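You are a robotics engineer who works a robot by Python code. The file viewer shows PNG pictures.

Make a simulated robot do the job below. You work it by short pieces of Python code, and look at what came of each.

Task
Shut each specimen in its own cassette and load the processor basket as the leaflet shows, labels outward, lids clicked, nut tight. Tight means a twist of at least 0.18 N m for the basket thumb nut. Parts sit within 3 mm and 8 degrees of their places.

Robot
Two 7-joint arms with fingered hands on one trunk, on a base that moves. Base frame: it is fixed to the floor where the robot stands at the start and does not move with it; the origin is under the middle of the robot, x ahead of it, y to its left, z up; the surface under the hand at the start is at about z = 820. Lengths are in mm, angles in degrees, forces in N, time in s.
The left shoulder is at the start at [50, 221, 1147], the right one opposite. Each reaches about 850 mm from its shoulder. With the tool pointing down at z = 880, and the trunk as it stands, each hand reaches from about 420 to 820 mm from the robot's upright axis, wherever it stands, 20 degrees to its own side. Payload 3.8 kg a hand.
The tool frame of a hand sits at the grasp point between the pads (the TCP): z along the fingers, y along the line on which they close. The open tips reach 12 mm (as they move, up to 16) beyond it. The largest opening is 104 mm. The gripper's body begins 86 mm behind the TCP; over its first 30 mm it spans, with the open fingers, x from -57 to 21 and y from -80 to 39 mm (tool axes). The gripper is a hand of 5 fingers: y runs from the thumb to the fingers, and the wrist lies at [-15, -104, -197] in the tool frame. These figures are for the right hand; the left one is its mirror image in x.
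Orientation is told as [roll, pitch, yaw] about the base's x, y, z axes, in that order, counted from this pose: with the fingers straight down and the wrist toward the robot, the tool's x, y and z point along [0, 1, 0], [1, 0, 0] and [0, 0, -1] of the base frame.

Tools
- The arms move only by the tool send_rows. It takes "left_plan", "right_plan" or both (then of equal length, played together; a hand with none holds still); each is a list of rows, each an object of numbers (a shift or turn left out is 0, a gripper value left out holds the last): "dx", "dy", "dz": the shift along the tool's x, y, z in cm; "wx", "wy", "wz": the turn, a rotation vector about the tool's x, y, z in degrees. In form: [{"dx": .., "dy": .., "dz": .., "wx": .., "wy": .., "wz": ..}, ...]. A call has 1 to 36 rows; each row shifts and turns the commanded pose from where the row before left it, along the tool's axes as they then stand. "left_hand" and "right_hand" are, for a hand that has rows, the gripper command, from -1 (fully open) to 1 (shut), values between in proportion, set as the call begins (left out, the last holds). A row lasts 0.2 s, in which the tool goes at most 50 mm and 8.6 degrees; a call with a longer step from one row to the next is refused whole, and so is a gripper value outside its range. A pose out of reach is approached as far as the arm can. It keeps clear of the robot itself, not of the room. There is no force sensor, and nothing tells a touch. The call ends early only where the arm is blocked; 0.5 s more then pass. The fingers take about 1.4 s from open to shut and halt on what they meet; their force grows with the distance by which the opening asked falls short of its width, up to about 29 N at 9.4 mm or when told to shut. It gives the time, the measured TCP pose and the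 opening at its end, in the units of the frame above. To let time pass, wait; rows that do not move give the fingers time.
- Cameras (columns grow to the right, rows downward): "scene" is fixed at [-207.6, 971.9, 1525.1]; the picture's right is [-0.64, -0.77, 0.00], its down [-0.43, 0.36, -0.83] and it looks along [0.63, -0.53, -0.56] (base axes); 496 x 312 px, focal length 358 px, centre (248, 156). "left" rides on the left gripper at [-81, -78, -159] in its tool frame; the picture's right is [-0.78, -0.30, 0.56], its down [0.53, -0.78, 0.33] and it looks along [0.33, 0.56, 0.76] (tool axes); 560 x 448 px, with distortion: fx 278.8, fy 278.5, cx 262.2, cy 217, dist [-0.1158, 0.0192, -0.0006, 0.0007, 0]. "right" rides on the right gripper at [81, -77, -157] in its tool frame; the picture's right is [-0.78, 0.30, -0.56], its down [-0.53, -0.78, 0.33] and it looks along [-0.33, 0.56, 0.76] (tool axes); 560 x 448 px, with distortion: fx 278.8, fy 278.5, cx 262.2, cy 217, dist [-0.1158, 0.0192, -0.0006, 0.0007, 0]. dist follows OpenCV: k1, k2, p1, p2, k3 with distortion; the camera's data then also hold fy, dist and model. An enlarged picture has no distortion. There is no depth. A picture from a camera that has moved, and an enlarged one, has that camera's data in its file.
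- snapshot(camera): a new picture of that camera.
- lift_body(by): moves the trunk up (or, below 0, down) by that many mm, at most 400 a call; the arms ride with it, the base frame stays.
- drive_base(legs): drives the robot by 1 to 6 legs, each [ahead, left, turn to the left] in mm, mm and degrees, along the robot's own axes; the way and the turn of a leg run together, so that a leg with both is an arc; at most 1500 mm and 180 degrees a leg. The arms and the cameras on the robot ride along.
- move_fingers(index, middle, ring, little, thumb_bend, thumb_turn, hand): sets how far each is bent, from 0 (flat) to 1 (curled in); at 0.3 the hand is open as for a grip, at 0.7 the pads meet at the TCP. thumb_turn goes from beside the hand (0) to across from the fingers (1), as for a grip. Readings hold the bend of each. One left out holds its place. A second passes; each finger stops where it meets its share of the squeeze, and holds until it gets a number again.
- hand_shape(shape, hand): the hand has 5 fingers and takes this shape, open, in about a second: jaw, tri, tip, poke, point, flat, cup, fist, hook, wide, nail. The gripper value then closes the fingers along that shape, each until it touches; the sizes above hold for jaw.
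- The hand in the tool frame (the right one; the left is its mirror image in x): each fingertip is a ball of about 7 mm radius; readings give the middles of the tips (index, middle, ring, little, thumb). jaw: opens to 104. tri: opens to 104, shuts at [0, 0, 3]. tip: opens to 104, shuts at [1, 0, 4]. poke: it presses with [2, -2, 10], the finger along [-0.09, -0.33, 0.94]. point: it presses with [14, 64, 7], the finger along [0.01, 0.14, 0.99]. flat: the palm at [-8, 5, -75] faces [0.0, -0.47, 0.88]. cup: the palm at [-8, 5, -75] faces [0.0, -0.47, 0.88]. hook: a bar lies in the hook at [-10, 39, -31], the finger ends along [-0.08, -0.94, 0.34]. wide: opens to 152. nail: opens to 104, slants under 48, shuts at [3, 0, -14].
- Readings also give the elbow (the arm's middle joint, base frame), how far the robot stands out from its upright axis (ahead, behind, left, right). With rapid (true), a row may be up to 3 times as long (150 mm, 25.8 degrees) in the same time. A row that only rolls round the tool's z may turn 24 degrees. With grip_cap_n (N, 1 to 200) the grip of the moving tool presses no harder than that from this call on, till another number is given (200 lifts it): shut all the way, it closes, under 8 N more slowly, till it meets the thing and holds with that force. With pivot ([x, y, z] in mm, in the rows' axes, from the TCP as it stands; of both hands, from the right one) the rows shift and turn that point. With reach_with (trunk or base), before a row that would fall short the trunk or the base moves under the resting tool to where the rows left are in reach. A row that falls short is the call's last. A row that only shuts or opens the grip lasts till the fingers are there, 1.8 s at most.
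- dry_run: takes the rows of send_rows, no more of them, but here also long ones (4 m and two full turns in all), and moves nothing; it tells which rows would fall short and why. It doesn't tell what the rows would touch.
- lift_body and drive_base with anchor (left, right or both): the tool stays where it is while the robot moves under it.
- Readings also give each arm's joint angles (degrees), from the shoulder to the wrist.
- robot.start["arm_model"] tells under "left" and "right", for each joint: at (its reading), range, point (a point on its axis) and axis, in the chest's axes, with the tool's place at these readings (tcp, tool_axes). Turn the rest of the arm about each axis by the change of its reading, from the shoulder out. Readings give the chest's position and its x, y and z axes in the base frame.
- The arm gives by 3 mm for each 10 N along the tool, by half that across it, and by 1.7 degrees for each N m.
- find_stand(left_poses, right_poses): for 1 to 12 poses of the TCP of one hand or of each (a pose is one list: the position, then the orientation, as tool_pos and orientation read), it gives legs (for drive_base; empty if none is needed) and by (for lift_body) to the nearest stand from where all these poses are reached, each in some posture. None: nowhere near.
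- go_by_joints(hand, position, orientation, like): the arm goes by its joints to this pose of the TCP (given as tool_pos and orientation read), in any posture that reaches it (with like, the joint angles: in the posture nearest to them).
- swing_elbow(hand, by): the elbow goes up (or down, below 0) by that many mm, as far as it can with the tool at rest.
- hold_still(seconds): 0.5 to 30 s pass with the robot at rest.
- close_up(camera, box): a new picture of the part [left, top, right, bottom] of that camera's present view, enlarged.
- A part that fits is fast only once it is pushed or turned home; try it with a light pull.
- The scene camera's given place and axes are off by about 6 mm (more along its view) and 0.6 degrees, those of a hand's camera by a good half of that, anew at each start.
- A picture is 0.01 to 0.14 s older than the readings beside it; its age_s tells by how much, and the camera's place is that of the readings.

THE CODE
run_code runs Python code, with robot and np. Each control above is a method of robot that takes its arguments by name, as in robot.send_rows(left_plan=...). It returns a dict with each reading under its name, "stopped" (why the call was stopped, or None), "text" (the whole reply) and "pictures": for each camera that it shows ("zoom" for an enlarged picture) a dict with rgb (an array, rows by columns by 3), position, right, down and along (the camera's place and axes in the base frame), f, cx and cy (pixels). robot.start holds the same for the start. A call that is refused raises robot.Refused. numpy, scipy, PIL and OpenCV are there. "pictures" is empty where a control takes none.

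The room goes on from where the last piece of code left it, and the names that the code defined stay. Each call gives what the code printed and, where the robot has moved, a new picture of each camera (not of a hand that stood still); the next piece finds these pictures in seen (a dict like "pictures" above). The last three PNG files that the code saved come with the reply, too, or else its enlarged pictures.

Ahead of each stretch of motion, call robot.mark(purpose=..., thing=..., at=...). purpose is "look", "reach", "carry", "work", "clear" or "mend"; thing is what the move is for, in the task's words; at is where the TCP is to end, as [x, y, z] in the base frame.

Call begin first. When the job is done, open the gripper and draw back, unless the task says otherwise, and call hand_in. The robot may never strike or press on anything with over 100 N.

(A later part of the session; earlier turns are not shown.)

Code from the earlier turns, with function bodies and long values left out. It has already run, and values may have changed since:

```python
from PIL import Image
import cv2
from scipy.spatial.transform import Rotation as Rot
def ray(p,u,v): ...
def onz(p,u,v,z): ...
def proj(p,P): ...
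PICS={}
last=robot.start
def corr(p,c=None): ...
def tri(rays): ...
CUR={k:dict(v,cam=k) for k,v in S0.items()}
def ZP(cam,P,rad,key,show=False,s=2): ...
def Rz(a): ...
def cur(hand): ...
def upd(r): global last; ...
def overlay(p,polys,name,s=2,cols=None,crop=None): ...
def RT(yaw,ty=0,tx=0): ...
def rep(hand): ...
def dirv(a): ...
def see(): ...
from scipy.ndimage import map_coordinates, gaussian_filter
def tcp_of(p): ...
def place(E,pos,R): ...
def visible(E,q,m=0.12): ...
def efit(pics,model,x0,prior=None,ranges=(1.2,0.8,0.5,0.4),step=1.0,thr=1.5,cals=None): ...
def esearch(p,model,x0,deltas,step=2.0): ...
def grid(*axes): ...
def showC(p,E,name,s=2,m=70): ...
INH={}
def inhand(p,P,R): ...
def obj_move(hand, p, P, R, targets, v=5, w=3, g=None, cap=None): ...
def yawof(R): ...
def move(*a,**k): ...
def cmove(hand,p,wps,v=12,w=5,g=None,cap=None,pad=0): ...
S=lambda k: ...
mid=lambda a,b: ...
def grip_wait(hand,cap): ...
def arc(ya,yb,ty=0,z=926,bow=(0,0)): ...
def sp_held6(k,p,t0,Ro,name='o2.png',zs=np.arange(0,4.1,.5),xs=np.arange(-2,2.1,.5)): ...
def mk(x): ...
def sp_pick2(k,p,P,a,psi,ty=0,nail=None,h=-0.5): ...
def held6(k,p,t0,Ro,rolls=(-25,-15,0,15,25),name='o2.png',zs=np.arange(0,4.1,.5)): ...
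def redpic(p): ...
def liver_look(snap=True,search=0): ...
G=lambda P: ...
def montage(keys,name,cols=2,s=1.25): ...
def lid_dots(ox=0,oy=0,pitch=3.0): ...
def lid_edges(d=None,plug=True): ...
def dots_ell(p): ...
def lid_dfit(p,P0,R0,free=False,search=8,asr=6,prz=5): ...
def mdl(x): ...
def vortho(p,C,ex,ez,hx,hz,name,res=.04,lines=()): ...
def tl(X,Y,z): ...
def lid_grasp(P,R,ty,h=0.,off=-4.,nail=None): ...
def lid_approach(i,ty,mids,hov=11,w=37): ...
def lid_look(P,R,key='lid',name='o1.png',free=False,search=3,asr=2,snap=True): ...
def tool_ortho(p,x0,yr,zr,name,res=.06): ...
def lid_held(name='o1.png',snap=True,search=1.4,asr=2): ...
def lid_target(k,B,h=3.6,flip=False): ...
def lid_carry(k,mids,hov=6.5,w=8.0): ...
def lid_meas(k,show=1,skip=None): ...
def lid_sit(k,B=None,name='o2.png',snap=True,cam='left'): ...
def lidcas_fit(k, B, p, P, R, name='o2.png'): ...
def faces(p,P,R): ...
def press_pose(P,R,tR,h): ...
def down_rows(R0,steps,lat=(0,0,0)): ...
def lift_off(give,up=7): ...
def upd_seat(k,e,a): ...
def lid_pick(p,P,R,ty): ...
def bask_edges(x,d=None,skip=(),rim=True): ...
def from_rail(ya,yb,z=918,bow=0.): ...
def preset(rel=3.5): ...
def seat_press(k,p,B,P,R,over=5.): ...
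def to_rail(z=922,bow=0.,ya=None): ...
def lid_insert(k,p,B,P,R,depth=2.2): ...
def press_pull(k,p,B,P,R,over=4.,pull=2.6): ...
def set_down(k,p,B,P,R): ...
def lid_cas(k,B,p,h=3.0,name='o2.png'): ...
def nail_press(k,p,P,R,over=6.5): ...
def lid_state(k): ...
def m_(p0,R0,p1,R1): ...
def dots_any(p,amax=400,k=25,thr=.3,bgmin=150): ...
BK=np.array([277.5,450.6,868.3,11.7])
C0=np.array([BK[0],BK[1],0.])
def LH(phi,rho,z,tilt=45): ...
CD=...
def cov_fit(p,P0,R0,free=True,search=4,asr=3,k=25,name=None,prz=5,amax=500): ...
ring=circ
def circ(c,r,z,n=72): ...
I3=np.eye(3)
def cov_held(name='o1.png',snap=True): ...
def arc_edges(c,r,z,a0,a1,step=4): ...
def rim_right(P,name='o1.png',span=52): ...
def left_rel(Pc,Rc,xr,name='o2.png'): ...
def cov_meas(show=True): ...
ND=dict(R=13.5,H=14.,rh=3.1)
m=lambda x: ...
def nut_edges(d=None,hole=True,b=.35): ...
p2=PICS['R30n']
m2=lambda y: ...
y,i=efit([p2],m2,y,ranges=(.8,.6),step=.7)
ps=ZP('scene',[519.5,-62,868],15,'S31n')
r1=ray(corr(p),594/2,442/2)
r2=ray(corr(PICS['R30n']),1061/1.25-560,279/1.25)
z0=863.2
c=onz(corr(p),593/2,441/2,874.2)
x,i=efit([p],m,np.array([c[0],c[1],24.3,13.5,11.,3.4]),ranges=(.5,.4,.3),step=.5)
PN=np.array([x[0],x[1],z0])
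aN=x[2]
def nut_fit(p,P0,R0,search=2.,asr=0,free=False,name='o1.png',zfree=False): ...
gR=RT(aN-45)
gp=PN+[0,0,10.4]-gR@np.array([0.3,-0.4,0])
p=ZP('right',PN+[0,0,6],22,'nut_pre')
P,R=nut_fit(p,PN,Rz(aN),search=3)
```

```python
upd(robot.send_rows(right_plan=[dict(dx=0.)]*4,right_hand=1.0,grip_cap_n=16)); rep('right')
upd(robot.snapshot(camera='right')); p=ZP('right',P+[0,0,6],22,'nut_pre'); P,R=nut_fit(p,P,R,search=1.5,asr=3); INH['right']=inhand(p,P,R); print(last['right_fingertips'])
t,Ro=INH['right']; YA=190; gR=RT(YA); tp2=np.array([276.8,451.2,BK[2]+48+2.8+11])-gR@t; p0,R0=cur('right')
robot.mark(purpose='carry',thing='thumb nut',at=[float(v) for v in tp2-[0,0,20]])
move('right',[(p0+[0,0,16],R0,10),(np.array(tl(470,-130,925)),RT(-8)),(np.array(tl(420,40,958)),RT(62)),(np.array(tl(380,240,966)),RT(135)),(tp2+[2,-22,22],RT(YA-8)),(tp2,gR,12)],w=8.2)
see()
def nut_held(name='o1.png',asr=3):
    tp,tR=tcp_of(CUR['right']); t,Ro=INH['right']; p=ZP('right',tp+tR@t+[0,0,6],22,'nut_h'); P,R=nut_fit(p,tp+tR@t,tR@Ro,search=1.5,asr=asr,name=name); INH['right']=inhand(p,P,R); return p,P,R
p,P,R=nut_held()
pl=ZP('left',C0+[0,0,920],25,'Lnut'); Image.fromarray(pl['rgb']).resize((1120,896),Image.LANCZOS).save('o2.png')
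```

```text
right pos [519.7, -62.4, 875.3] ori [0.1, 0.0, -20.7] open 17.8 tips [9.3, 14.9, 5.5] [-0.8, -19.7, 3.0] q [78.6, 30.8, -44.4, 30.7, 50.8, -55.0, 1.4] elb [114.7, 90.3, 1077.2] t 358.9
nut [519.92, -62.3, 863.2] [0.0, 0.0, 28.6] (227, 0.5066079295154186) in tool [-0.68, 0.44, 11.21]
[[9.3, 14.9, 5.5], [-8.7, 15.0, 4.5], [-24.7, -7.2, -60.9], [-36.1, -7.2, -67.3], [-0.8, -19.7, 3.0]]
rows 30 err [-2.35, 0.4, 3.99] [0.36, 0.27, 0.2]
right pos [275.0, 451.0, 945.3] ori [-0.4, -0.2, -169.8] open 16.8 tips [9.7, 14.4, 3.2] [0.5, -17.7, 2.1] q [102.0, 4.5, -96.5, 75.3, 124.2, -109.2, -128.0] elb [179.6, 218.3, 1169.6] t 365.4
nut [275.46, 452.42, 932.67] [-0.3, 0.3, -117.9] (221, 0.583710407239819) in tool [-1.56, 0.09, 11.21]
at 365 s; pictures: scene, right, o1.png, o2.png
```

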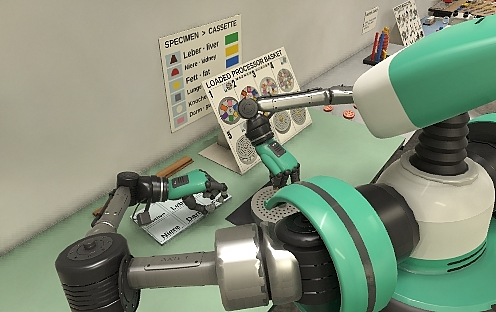

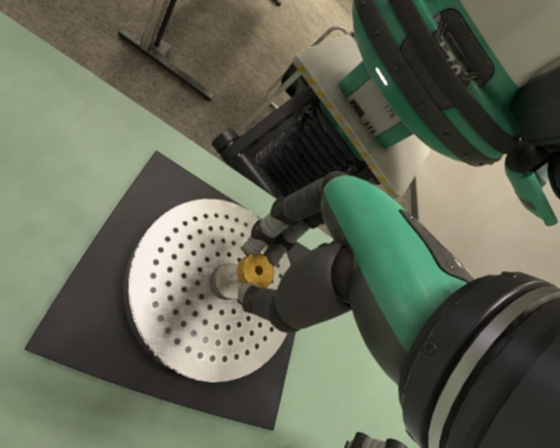

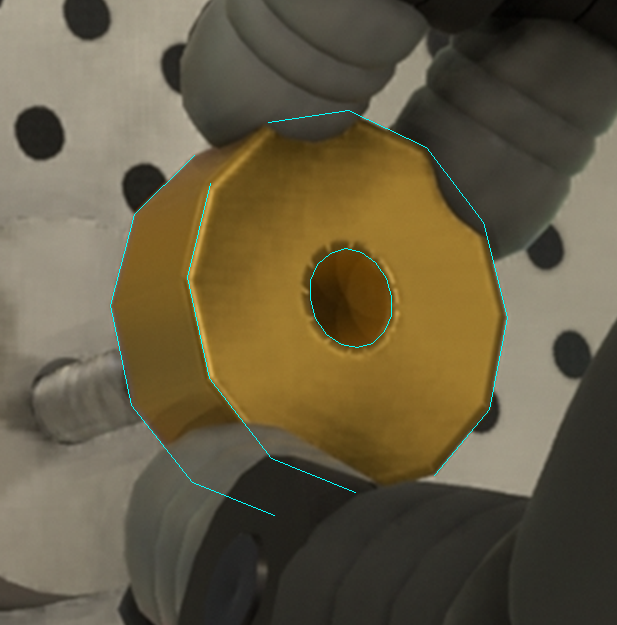

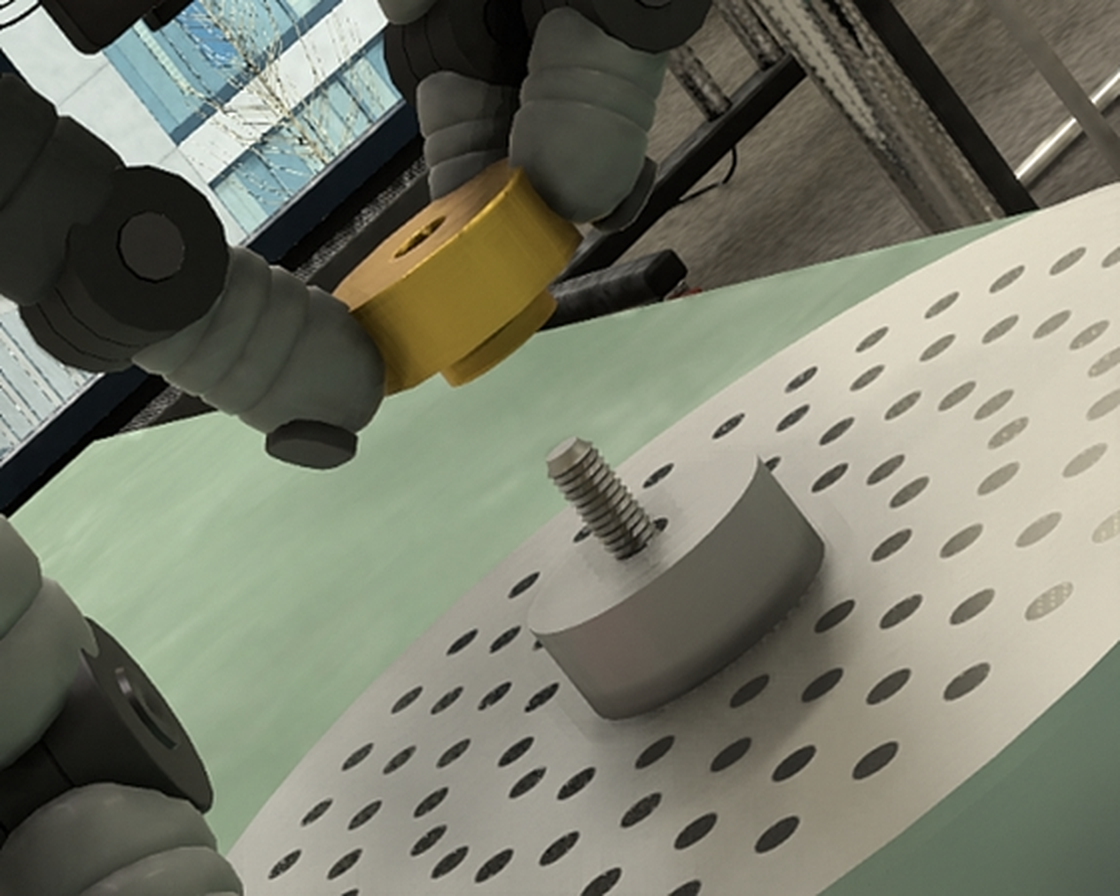

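```python
from scipy.ndimage import map_coordinates
CN=np.array([277.,451.,892.3]); CR=Rz(102.5)   # nominal frame of the cover
def shifted(p,o): q={k:v for k,v in p.items() if not k.startswith('_')}; q['position']=np.array(p['position'])-o; return q
def off_right():
    pz=ZP('right',CN,55,'cov_h'); P,R,inf=cov_fit(pz,CN,CR,search=4,asr=3,k=29,amax=700,free=False); return P-CN,yawof(R)
def off_left(pl,yaw):
    q=corr(pl); cam=q['position']; az=np.degrees(np.arctan2(cam[1]-CN[1],cam[0]-CN[0])); u=dirv(az+90); ez=np.array([0,0,1.])
    g=gaussian_filter(pl['rgb'].astype(np.float32).sum(2),1.); bg=cv2.morphologyEx(g,cv2.MORPH_CLOSE,np.ones((13,13),np.uint8)); d=gaussian_filter((bg-g)/(bg+1),1.6)
    W=CD@Rz(yaw).T+CN; uv=proj(q,W); H,Wd=g.shape; W=W[(uv[:,0]>15)&(uv[:,0]<Wd-15)&(uv[:,1]>15)&(uv[:,1]<H-15)]
    f=lambda a,b:(lambda uv:map_coordinates(d,[uv[:,1]-.5,uv[:,0]-.5],order=1).mean())(proj(q,W+a*u+b*ez))
    G=grid(np.arange(-4,4.01,.3),np.arange(-4,4.01,.2)); a,b=G[np.argmax([f(*g_) for g_ in G])]
    G=grid(a+np.arange(-.3,.31,.05),b+np.arange(-.2,.21,.05)); a,b=G[np.argmax([f(*g_) for g_ in G])]; return a*u+b*ez
ND.update(cr=7.5,ch=3.6)
def nut_side(R_,cam):
    # silhouette edges seen from the side (in the nut's frame)
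    E=[]; V=[ND['R']*dirv(30*i) for i in range(13)]; ez=np.array([0,0,1.]); H=ND['H']*ez
    for i in range(12):
        n=dirv(30*i+15)[None]; E.append((V[i]+.3*ez,V[i+1]+.3*ez,n)); E.append((V[i]*.985+H-.1*ez,V[i+1]*.985+H-.1*ez,ez[None]))
    for i in range(24): E.append((ND['cr']*dirv(15*i)-(ND['ch']-.2)*ez,ND['cr']*dirv(15*i+15)-(ND['ch']-.2)*ez,(dirv(15*i+7.5)-.9*ez)[None]))
    for i in range(16): E.append((3.8*dirv(22.5*i)+H,3.8*dirv(22.5*i+22.5)+H,ez[None]))
    return E
def nut2(P0=None,R0=None,asr=3,search=1.5,snap=True,left=True):
    if snap: see()
    oR,yaw=off_right(); tp,tR=tcp_of(CUR['right']); t,Ro=INH['right']
    P0=tp+tR@t-oR if P0 is None else P0; R0=tR@Ro if R0 is None else R0
    pr=ZP('right',P0+oR+[0,0,6],22,'nut_h'); pr2=shifted(pr,oR)
    P,R=nut_fit(pr2,P0,R0,search=search,asr=asr,name=None)
    pl=ZP('left',CN+[0,0,22],25,'Lnut'); oL=off_left(pl,yaw); pl2=shifted(pl,oL); cr=corr(pr2)['position']; ur=(P-cr)/np.linalg.norm(P-cr)
    Rf=lambda x:R@Rot.from_euler('xyz',x[3:6],degrees=True).as_matrix()
    s=esearch(pl2,lambda s:place(nut_side(R,None),P+ur*s[0],R),np.zeros(1),grid(np.arange(-4,4.01,.25)),step=1.); P=P+ur*s[0]
    mm=lambda x:{0:place(nut_edges(),P+x[:3],Rf(x)),1:place(nut_side(R,None),P+x[:3],Rf(x))}
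    x,i=efit([pr2,pl2],mm,np.zeros(6),prior=[1,1,1,3,3,4],ranges=(.6,.4,.3),step=.5); E=mm(x); P,R=P+x[:3],Rf(x)
    showC(pr2,E[0],'o1.png',m=110); q=corr(pl2); overlay(pl2,[[E[1][j][0],E[1][j][1]] for j in visible(E[1],q)]+[ring(CN,I3,15,12),ring(CN,I3,15,0),ring(CN,I3,2.3,24)],'o2.png')
    INH['right']=inhand(pr2,P,R); ax=R[:,2]; bot=P-ax*ND['ch']
    print('nut collar foot rel. to hub top',np.round(bot-CN-[0,0,12],2).tolist(),'tilt',np.round(np.degrees(ax[:2]),1).tolist(),'yaw',round(yawof(R),1),i,'in tool',np.round(INH['right'][0],2).tolist(),'cover yaw',round(yaw,2))
    return pr2,P,R
p,P,R=nut2()
```

```text
cover [277.25, 451.81, 892.7] [-0.01, -0.17, 102.84] (68, 0.13) in tool [-0.43, -1.76, 51.17]
nut [275.22, 451.62, 932.27] [-0.3, 0.3, -118.1] (219, 0.684931506849315) in tool [-1.58, 0.07, 11.21]
nut collar foot rel. to hub top [-1.49, 0.42, 24.76] tilt [-0.1, -0.1] yaw -117.8 (485, 0.5319587628865979) in tool [-1.32, -0.17, 10.82] cover yaw 102.84
at 365 s; pictures: o1.png, o2.png
```

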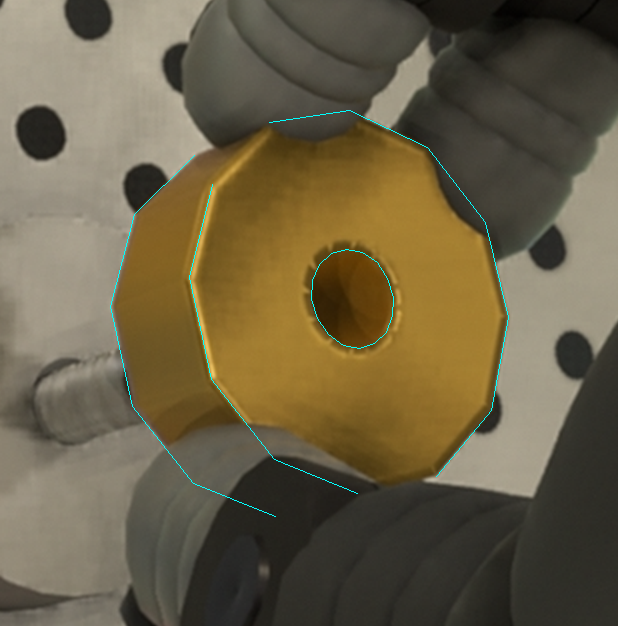

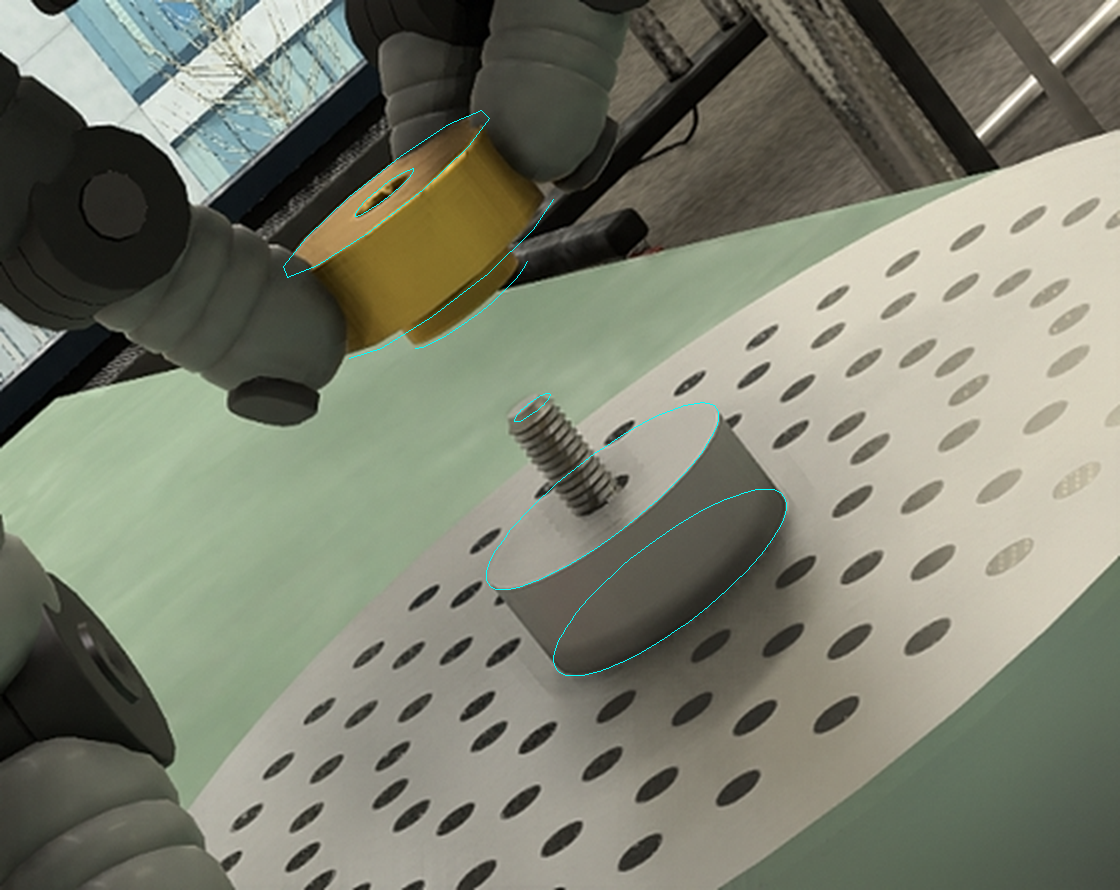

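```python
def stud_lines(pp,c,z0=13,z1=23,r=2.85):
    cam=corr(pp)['position']; az=np.degrees(np.arctan2(cam[1]-c[1],cam[0]-c[0])); u=dirv(az+90); b=np.array([c[0],c[1],CN[2]])
    return [(b+s*r*u+[0,0,z0],b+s*r*u+[0,0,z1],dirv(az)[None]) for s in (1,-1)],u
pl2=shifted(PICS['Lnut'],off_left(PICS['Lnut'],102.84)); A=[];b=[]
for pp,z1,nm in ((p,19,'o1.png'),(pl2,22.5,'o2.png')):
    _,u=stud_lines(pp,CN); mm=lambda x:stud_lines(pp,CN+x[0]*u,z1=z1,r=x[1])[0]
    x=esearch(pp,mm,np.array([0,2.85]),grid(np.arange(-1,1.01,.1),[-.1,0,.1]),step=.4); print(u,x); A.append(u[:2]); b.append(x[0])
    E=mm(x); uv=proj(corr(pp),CN+[0,0,17])[0]*5
    overlay(pp,[[e[0],e[1]] for e in E]+[ring(CN,I3,3.3,12)],nm,s=5,crop=(int(uv[0]-300),int(uv[1]-250),int(uv[0]+300),int(uv[1]+250)))
ST=np.linalg.solve(np.array(A),np.array(b)); print(ST)
```

```text
[0.6 0.8 0. ] [0.5 2.8]
[-1.   0.2  0. ] [-0.6  2.8]
[0.6 0.1]
at 365 s; pictures: o1.png, o2.png
```

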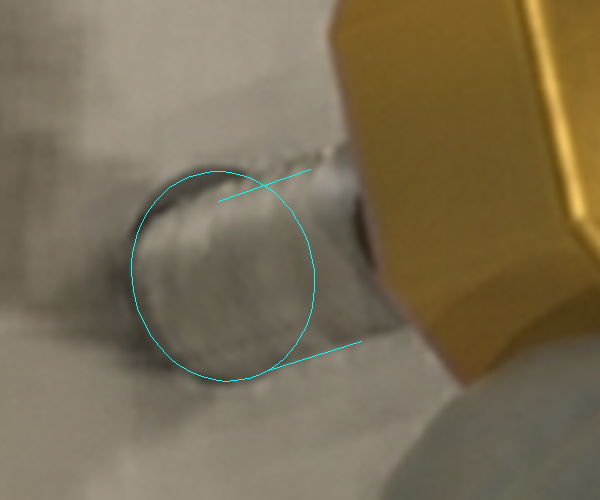

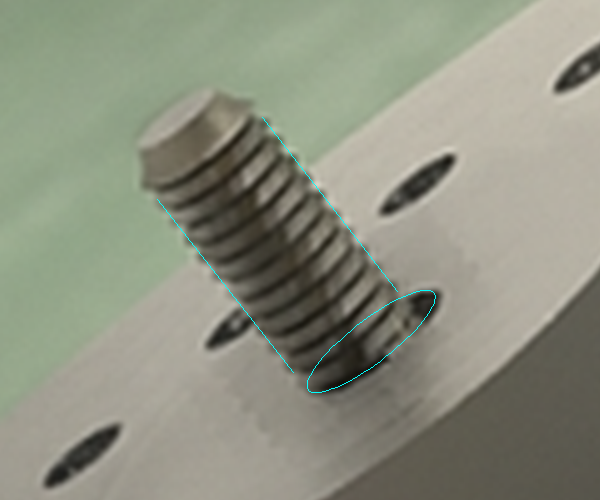

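```python
STUD=CN+[0.55,0.0,12]
def nut_to(p,P,R,h,v=4,via=None):
    foot=P-R[:,2]*ND['ch']; d=STUD+[0,0,h]-foot; R2=Rz(yawof(R)); tg=[(P+[d[0],d[1],d[2]*(via or .6)],R2),(P+d,R2)]
    obj_move('right',p,P,R,tg,v=v)
nut_to(p,P,R,13.5)
p,P,R=nut2()
```

```text
rows 4
right pos [278.1, 449.4, 932.8] ori [-0.3, -0.1, -169.7] open 16.8 tips [9.7, 14.4, 3.2] [0.5, -17.7, 2.1] q [100.8, 4.2, -96.9, 74.6, 122.9, -108.7, -128.9] elb [184.2, 223.9, 1160.3] t 366.6
cover [277.49, 452.02, 893.01] [0.0, -0.1, 102.57] (63, 0.14) in tool [-1.48, 0.71, 39.57]
nut [278.1, 450.83, 921.05] [0.1, 0.2, -118.0] (222, 0.6036036036036037) in tool [-1.29, -0.22, 10.82]
nut collar foot rel. to hub top [1.75, -0.27, 13.74] tilt [-1.4, -0.7] yaw -116.8 (491, 0.4847250509164969) in tool [-1.05, -0.75, 10.22] cover yaw 102.57
at 367 s; pictures: scene, right, o1.png, o2.png
```

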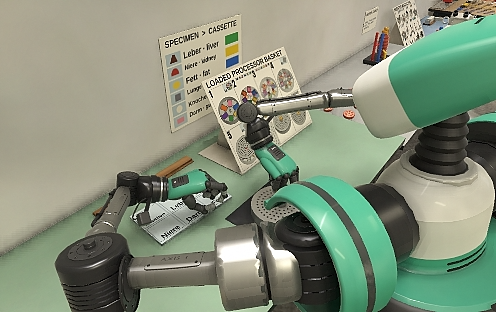

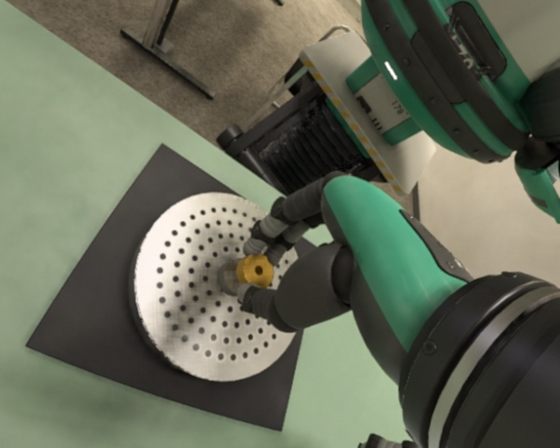

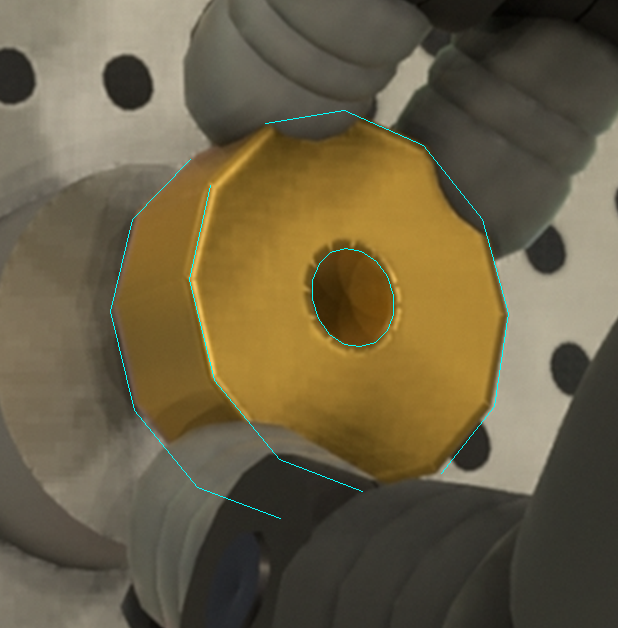

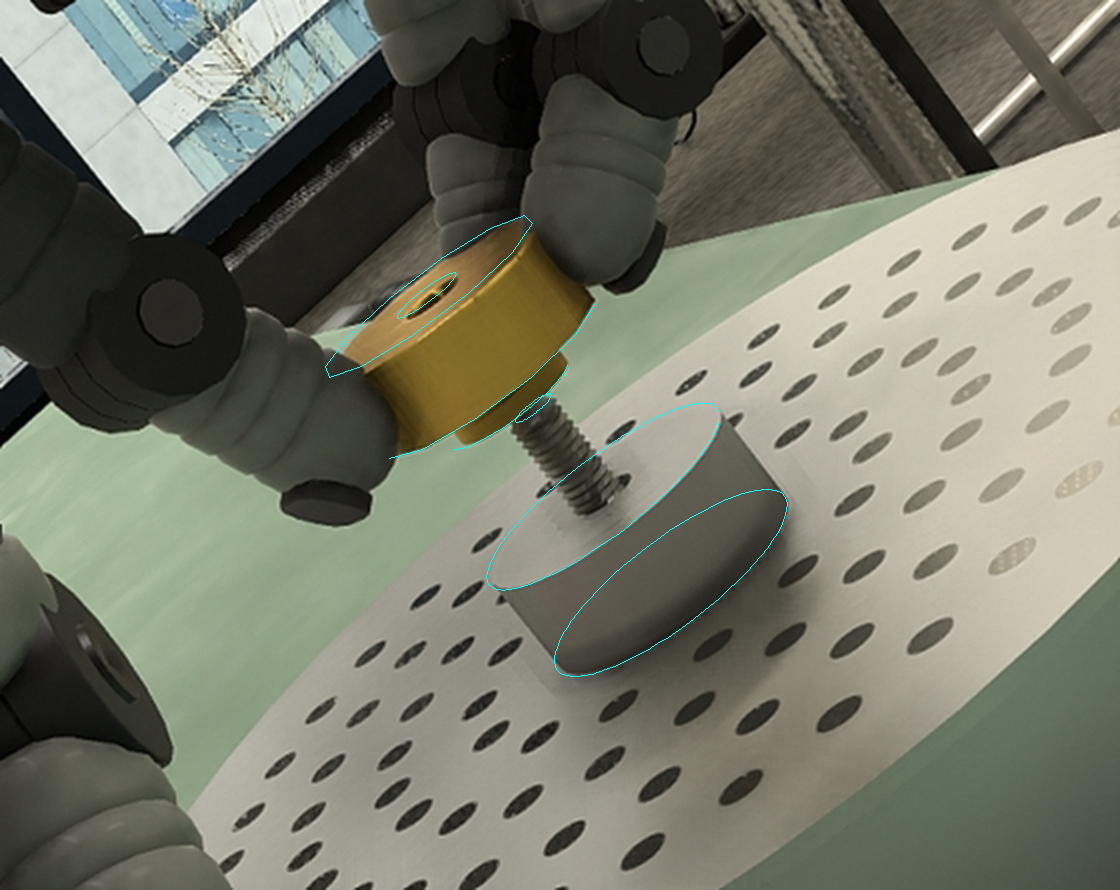

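```python
pl2=shifted(PICS['Lnut'],off_left(PICS['Lnut'],102.57)); R_=Rz(-117.8); ND0=dict(ND)
def vert_edges(P,R,cam):
    az=np.degrees(np.arctan2(cam[1]-P[1],cam[0]-P[0])); u=dirv(az+90); ez=np.array([0,0,1.]); V=[R@(ND['R']*dirv(30*i)) for i in range(12)]; v=max(V,key=lambda v:v@u)
    E=[(P+s*ND['cr']*u-ez*(ND['ch']-.4),P+s*ND['cr']*u-ez*2.2,dirv(az)[None]) for s in (1,-1)]
    return E+[(P+v+ez*.5,P+v+ez*4,dirv(az)[None])]
def mm(x):
    ND.update(R=x[3],H=x[4],cr=x[5],ch=x[6]); Pq=np.array([278.2,450.8,921.6])+x[:3]
    return {0:place(nut_edges(),Pq,R_),1:place(nut_side(R_,None),Pq,R_)+vert_edges(Pq,R_,corr(pl2)['position'])}
x,i=efit([p,pl2],mm,np.array([0,0,0,13.5,10.2,7.3,3.9]),prior=[1,1,1,.5,1,1,1],ranges=(.5,.4,.3),step=.4); E=mm(x); print(np.round(x,2),i)
P=np.array([278.2,450.8,921.6])+x[:3]; R=R_; print('foot rel stud',P-[0,0,ND['ch']]-STUD); INH['right']=inhand(p,P,R); print(INH['right'][0])
showC(p,E[0],'o1.png',m=110); q=corr(pl2); uv=proj(q,P)[0]*4; overlay(pl2,[[E[1][j][0],E[1][j][1]] for j in visible(E[1],q)],'o2.png',s=4,crop=(int(uv[0]-420),int(uv[1]-380),int(uv[0]+420),int(uv[1]+380)))
```

```text
[-0.  -0.1  0.2 13.5 10.3  6.9  3.9] (647, 0.6970633693972179)
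foot rel stud [ 0.6 -0.3 13.6]
[-1.2 -0.3 10. ]
at 367 s; pictures: o1.png, o2.png
```

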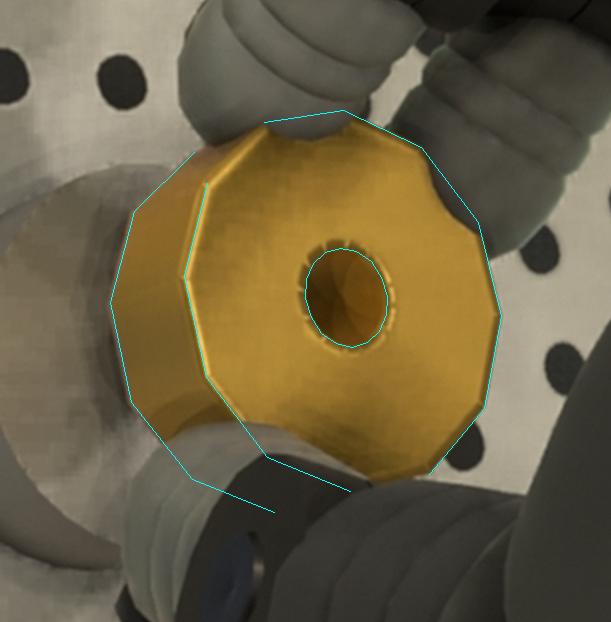

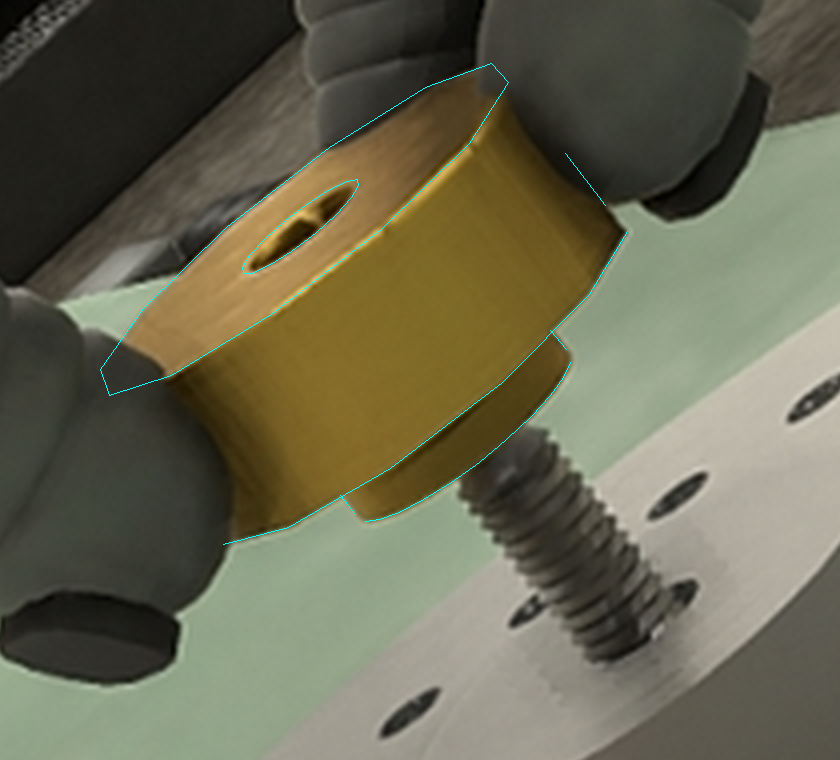

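```python
obj_move('right',p,P,R,[(P+[-0.6,0.3,-1.0],R),(P+[-0.6,0.3,-6],R,2)],v=1.5)
p,P,R=nut2(asr=3)
```

```text
rows 5
right pos [278.5, 450.5, 927.2] ori [-0.3, -0.1, -169.7] open 16.8 tips [9.7, 14.4, 3.2] [0.5, -17.7, 2.1] q [100.2, 4.1, -97.2, 74.6, 122.4, -108.3, -129.0] elb [182.8, 221.6, 1157.9] t 368.1
cover [277.82, 451.53, 892.33] [0.01, -0.23, 102.61] (64, 0.14) in tool [-1.08, 0.41, 33.52]
nut [277.69, 451.04, 915.81] [-0.1, 0.1, -116.9] (216, 0.6018518518518519) in tool [-1.18, -0.18, 10.01]
nut collar foot rel. to hub top [0.61, 0.02, 7.62] tilt [0.3, -0.0] yaw -116.9 (487, 0.7330595482546202) in tool [-1.17, -0.11, 9.98] cover yaw 102.61
at 368 s; pictures: scene, right, o1.png, o2.png
```

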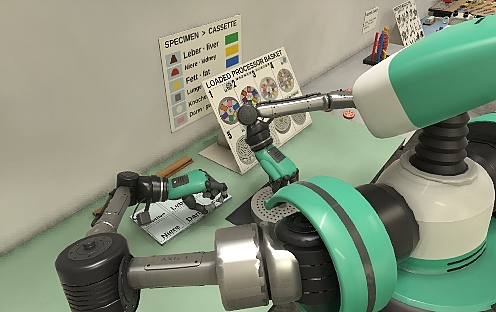

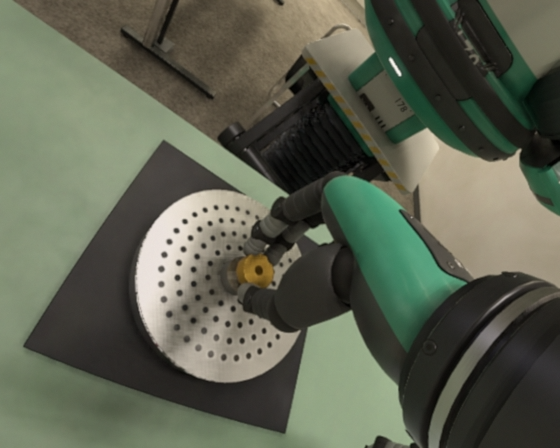

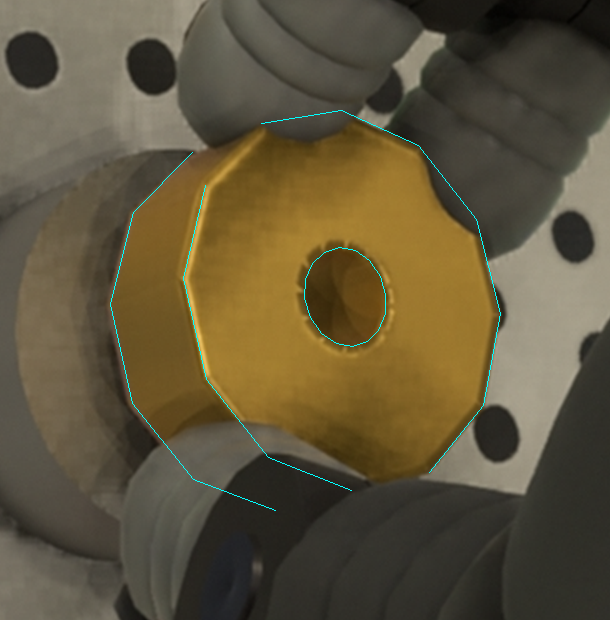

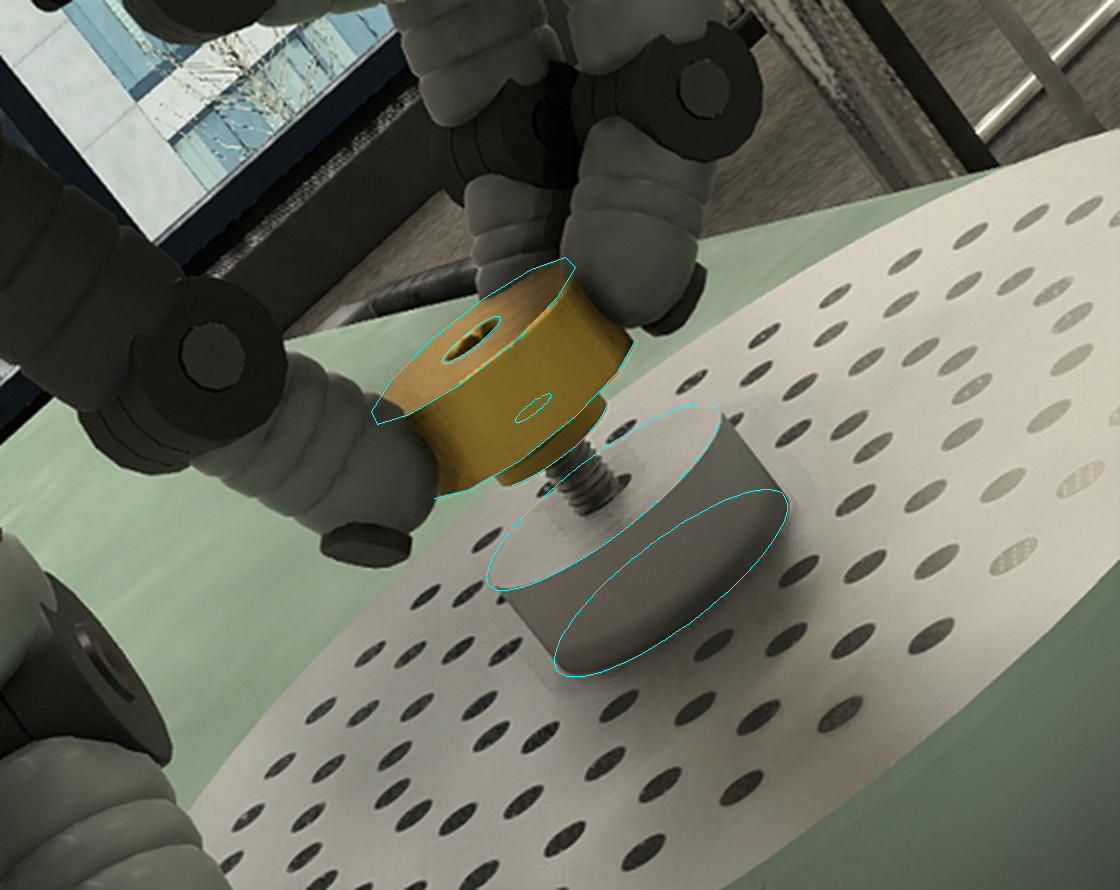

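```python
import inspect
see()
from PIL import Image
for c in ('scene','left','right'):
    Image.fromarray(CUR[c]['rgb']).resize((CUR[c]['rgb'].shape[1]*2,CUR[c]['rgb'].shape[0]*2),Image.LANCZOS).save(f'v_{c}.png')
```

```text
at 368 s; pictures: v_scene.png, v_left.png, v_right.png
```

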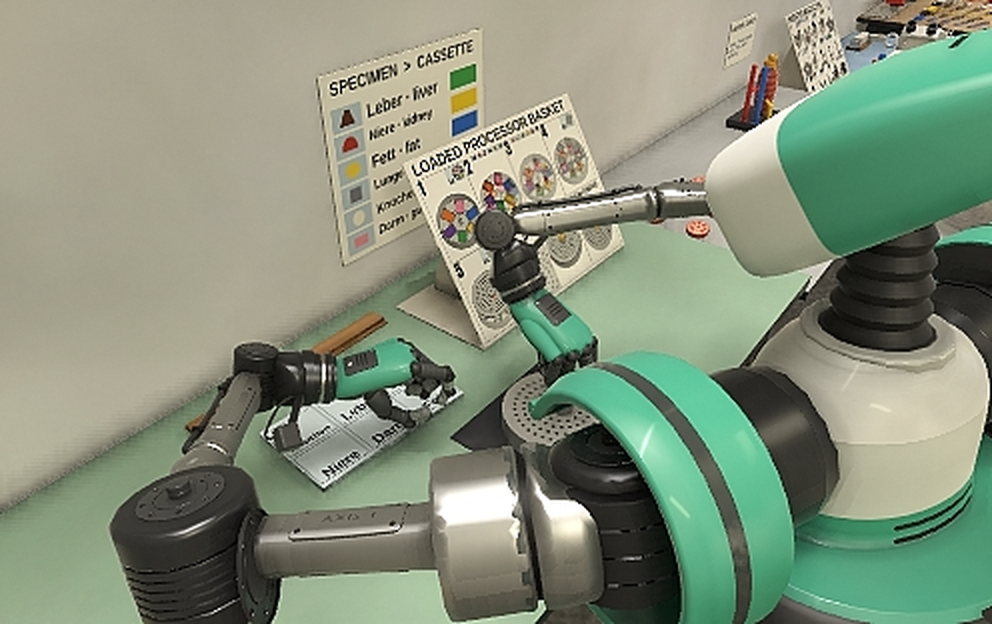

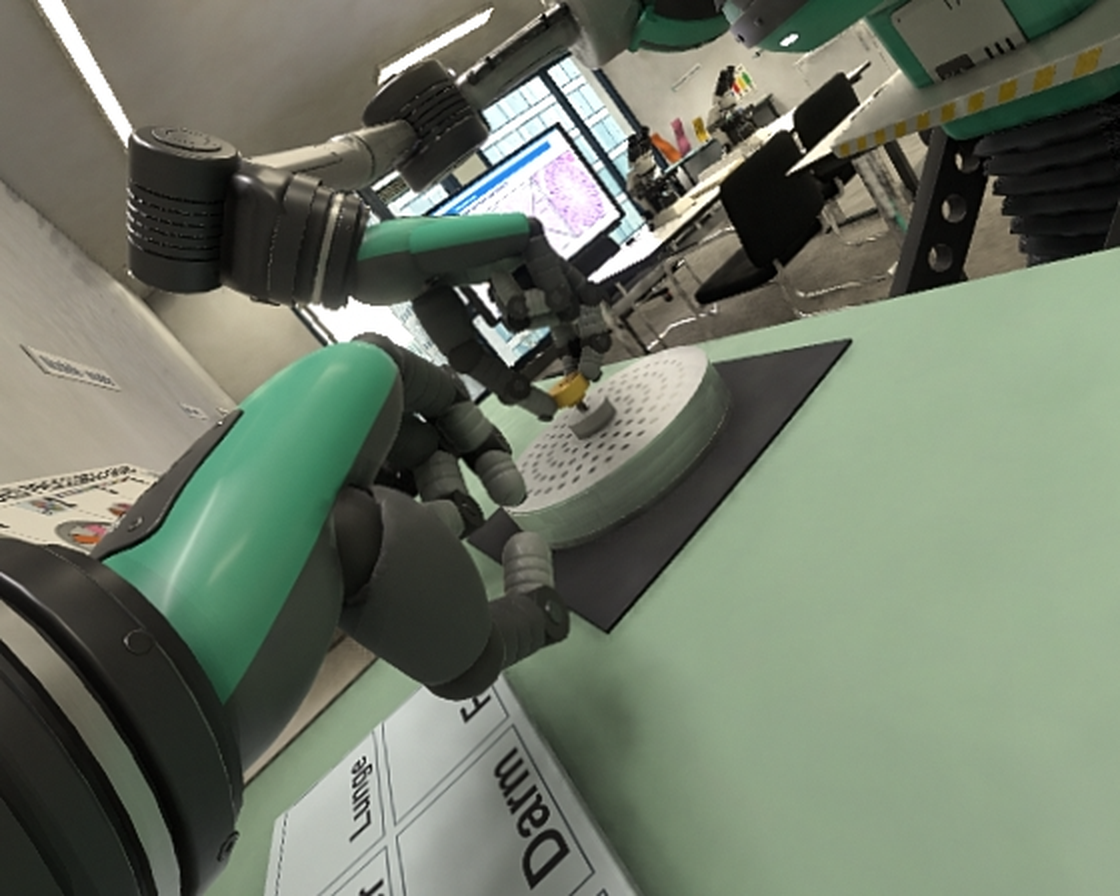

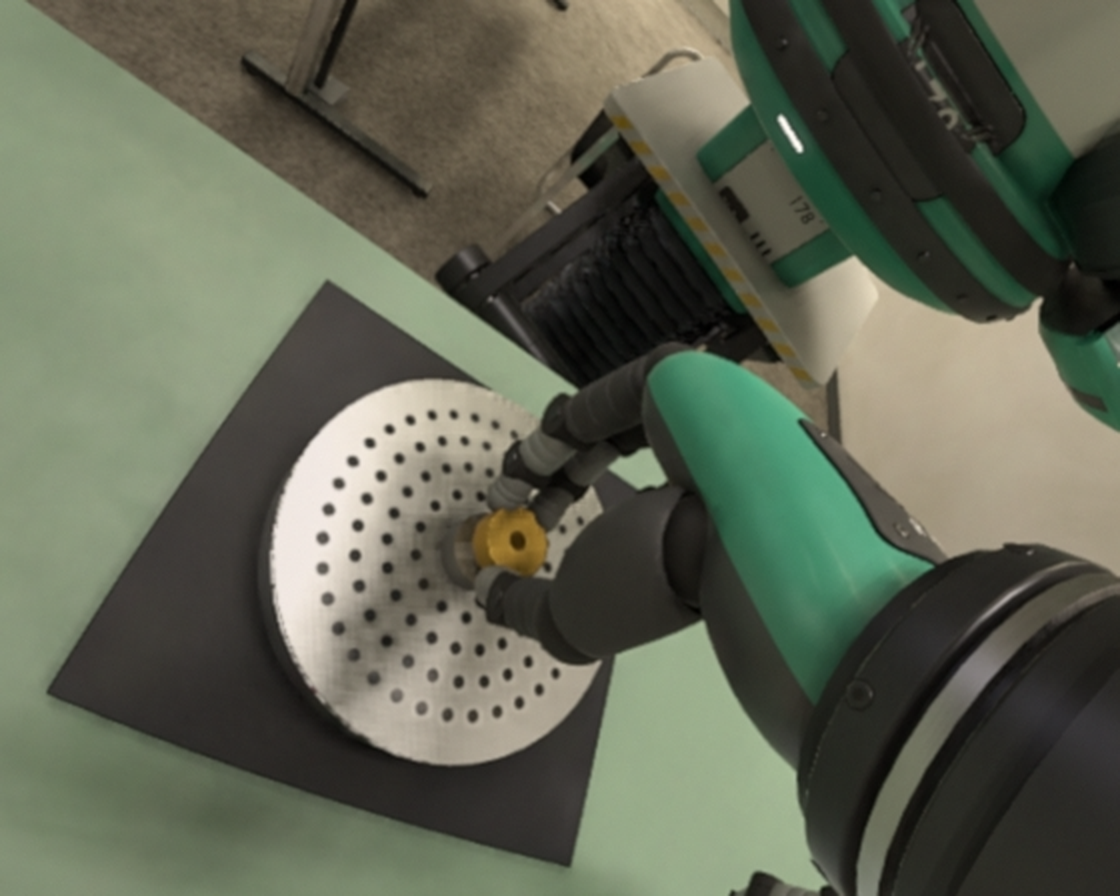

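```python
p,R=cur('right'); print(p)
robot.mark(purpose='carry',thing='basket thumb nut',at=[float(p[0]),float(p[1]),float(p[2]-4)])
r=upd(robot.send_rows(right_plan=down_rows(R,[2,2]))); rep('right')
pr2,P,Rn=nut2()
montage(['o1.png','o2.png'],'m.png') if False else None
```

```text
[278.5 450.5 927.2]
right pos [277.3, 450.4, 923.8] ori [-0.3, -0.2, -169.7] open 17.3 tips [9.7, 14.4, 3.2] [0.5, -17.7, 2.1] q [99.8, 4.0, -97.3, 74.4, 122.0, -108.1, -129.3] elb [182.3, 221.5, 1156.1] t 368.9
cover [278.13, 451.41, 892.04] [-0.01, -0.03, 102.54] (65, 0.13) in tool [-1.17, 0.55, 29.63]
nut [277.43, 450.99, 911.95] [-0.2, -0.3, -117.1] (211, 0.7109004739336493) in tool [-1.17, 0.21, 9.98]
nut collar foot rel. to hub top [0.38, -0.02, 3.68] tilt [0.2, 0.2] yaw -116.8 (480, 0.6854166666666667) in tool [-1.18, 0.25, 10.02] cover yaw 102.54
at 369 s; pictures: scene, right, o1.png, o2.png
```

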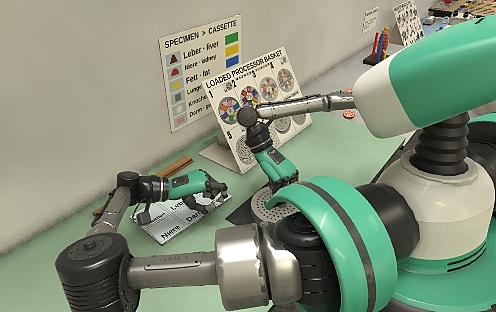

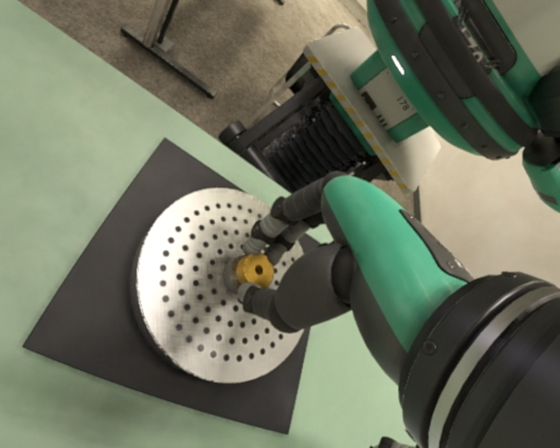

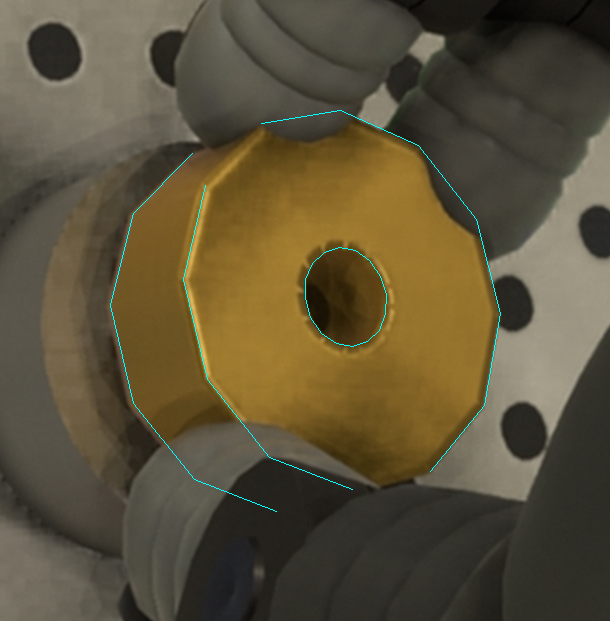

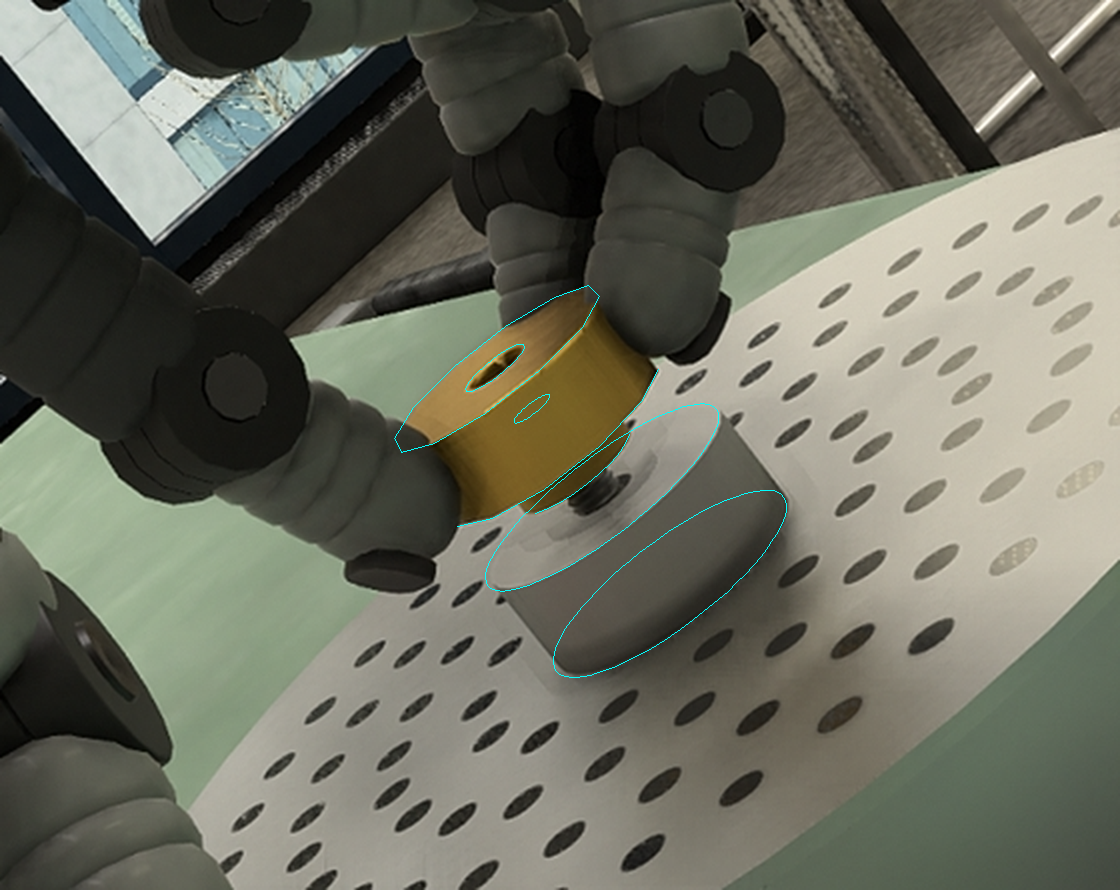

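```python
p,R=cur('right')
robot.mark(purpose='carry',thing='basket thumb nut',at=[float(p[0]),float(p[1]),float(p[2]-3.5)])
r=upd(robot.send_rows(right_plan=down_rows(R,[2,1.5]))); rep('right')
pr2,P,Rn=nut2()
```

```text
right pos [277.8, 450.5, 922.3] ori [-0.3, -0.1, -169.7] open 17.1 tips [9.7, 14.4, 3.2] [-1.4, -18.4, 3.5] q [99.6, 4.1, -97.3, 74.4, 121.8, -108.0, -129.2] elb [183.0, 220.2, 1154.3] t 369.8
cover [278.49, 451.57, 892.54] [0.05, -0.12, 102.59] (66, 0.14) in tool [-1.24, 0.34, 28.84]
nut [277.0, 451.34, 911.11] [-0.2, -0.2, -117.2] (219, 0.6712328767123288) in tool [-1.71, 0.38, 10.02]
nut collar foot rel. to hub top [0.39, -0.01, 3.65] tilt [0.2, 0.1] yaw -116.5 (489, 0.6728016359918201) in tool [-1.3, 0.04, 9.26] cover yaw 102.59
at 370 s; pictures: scene, o1.png, o2.png
```

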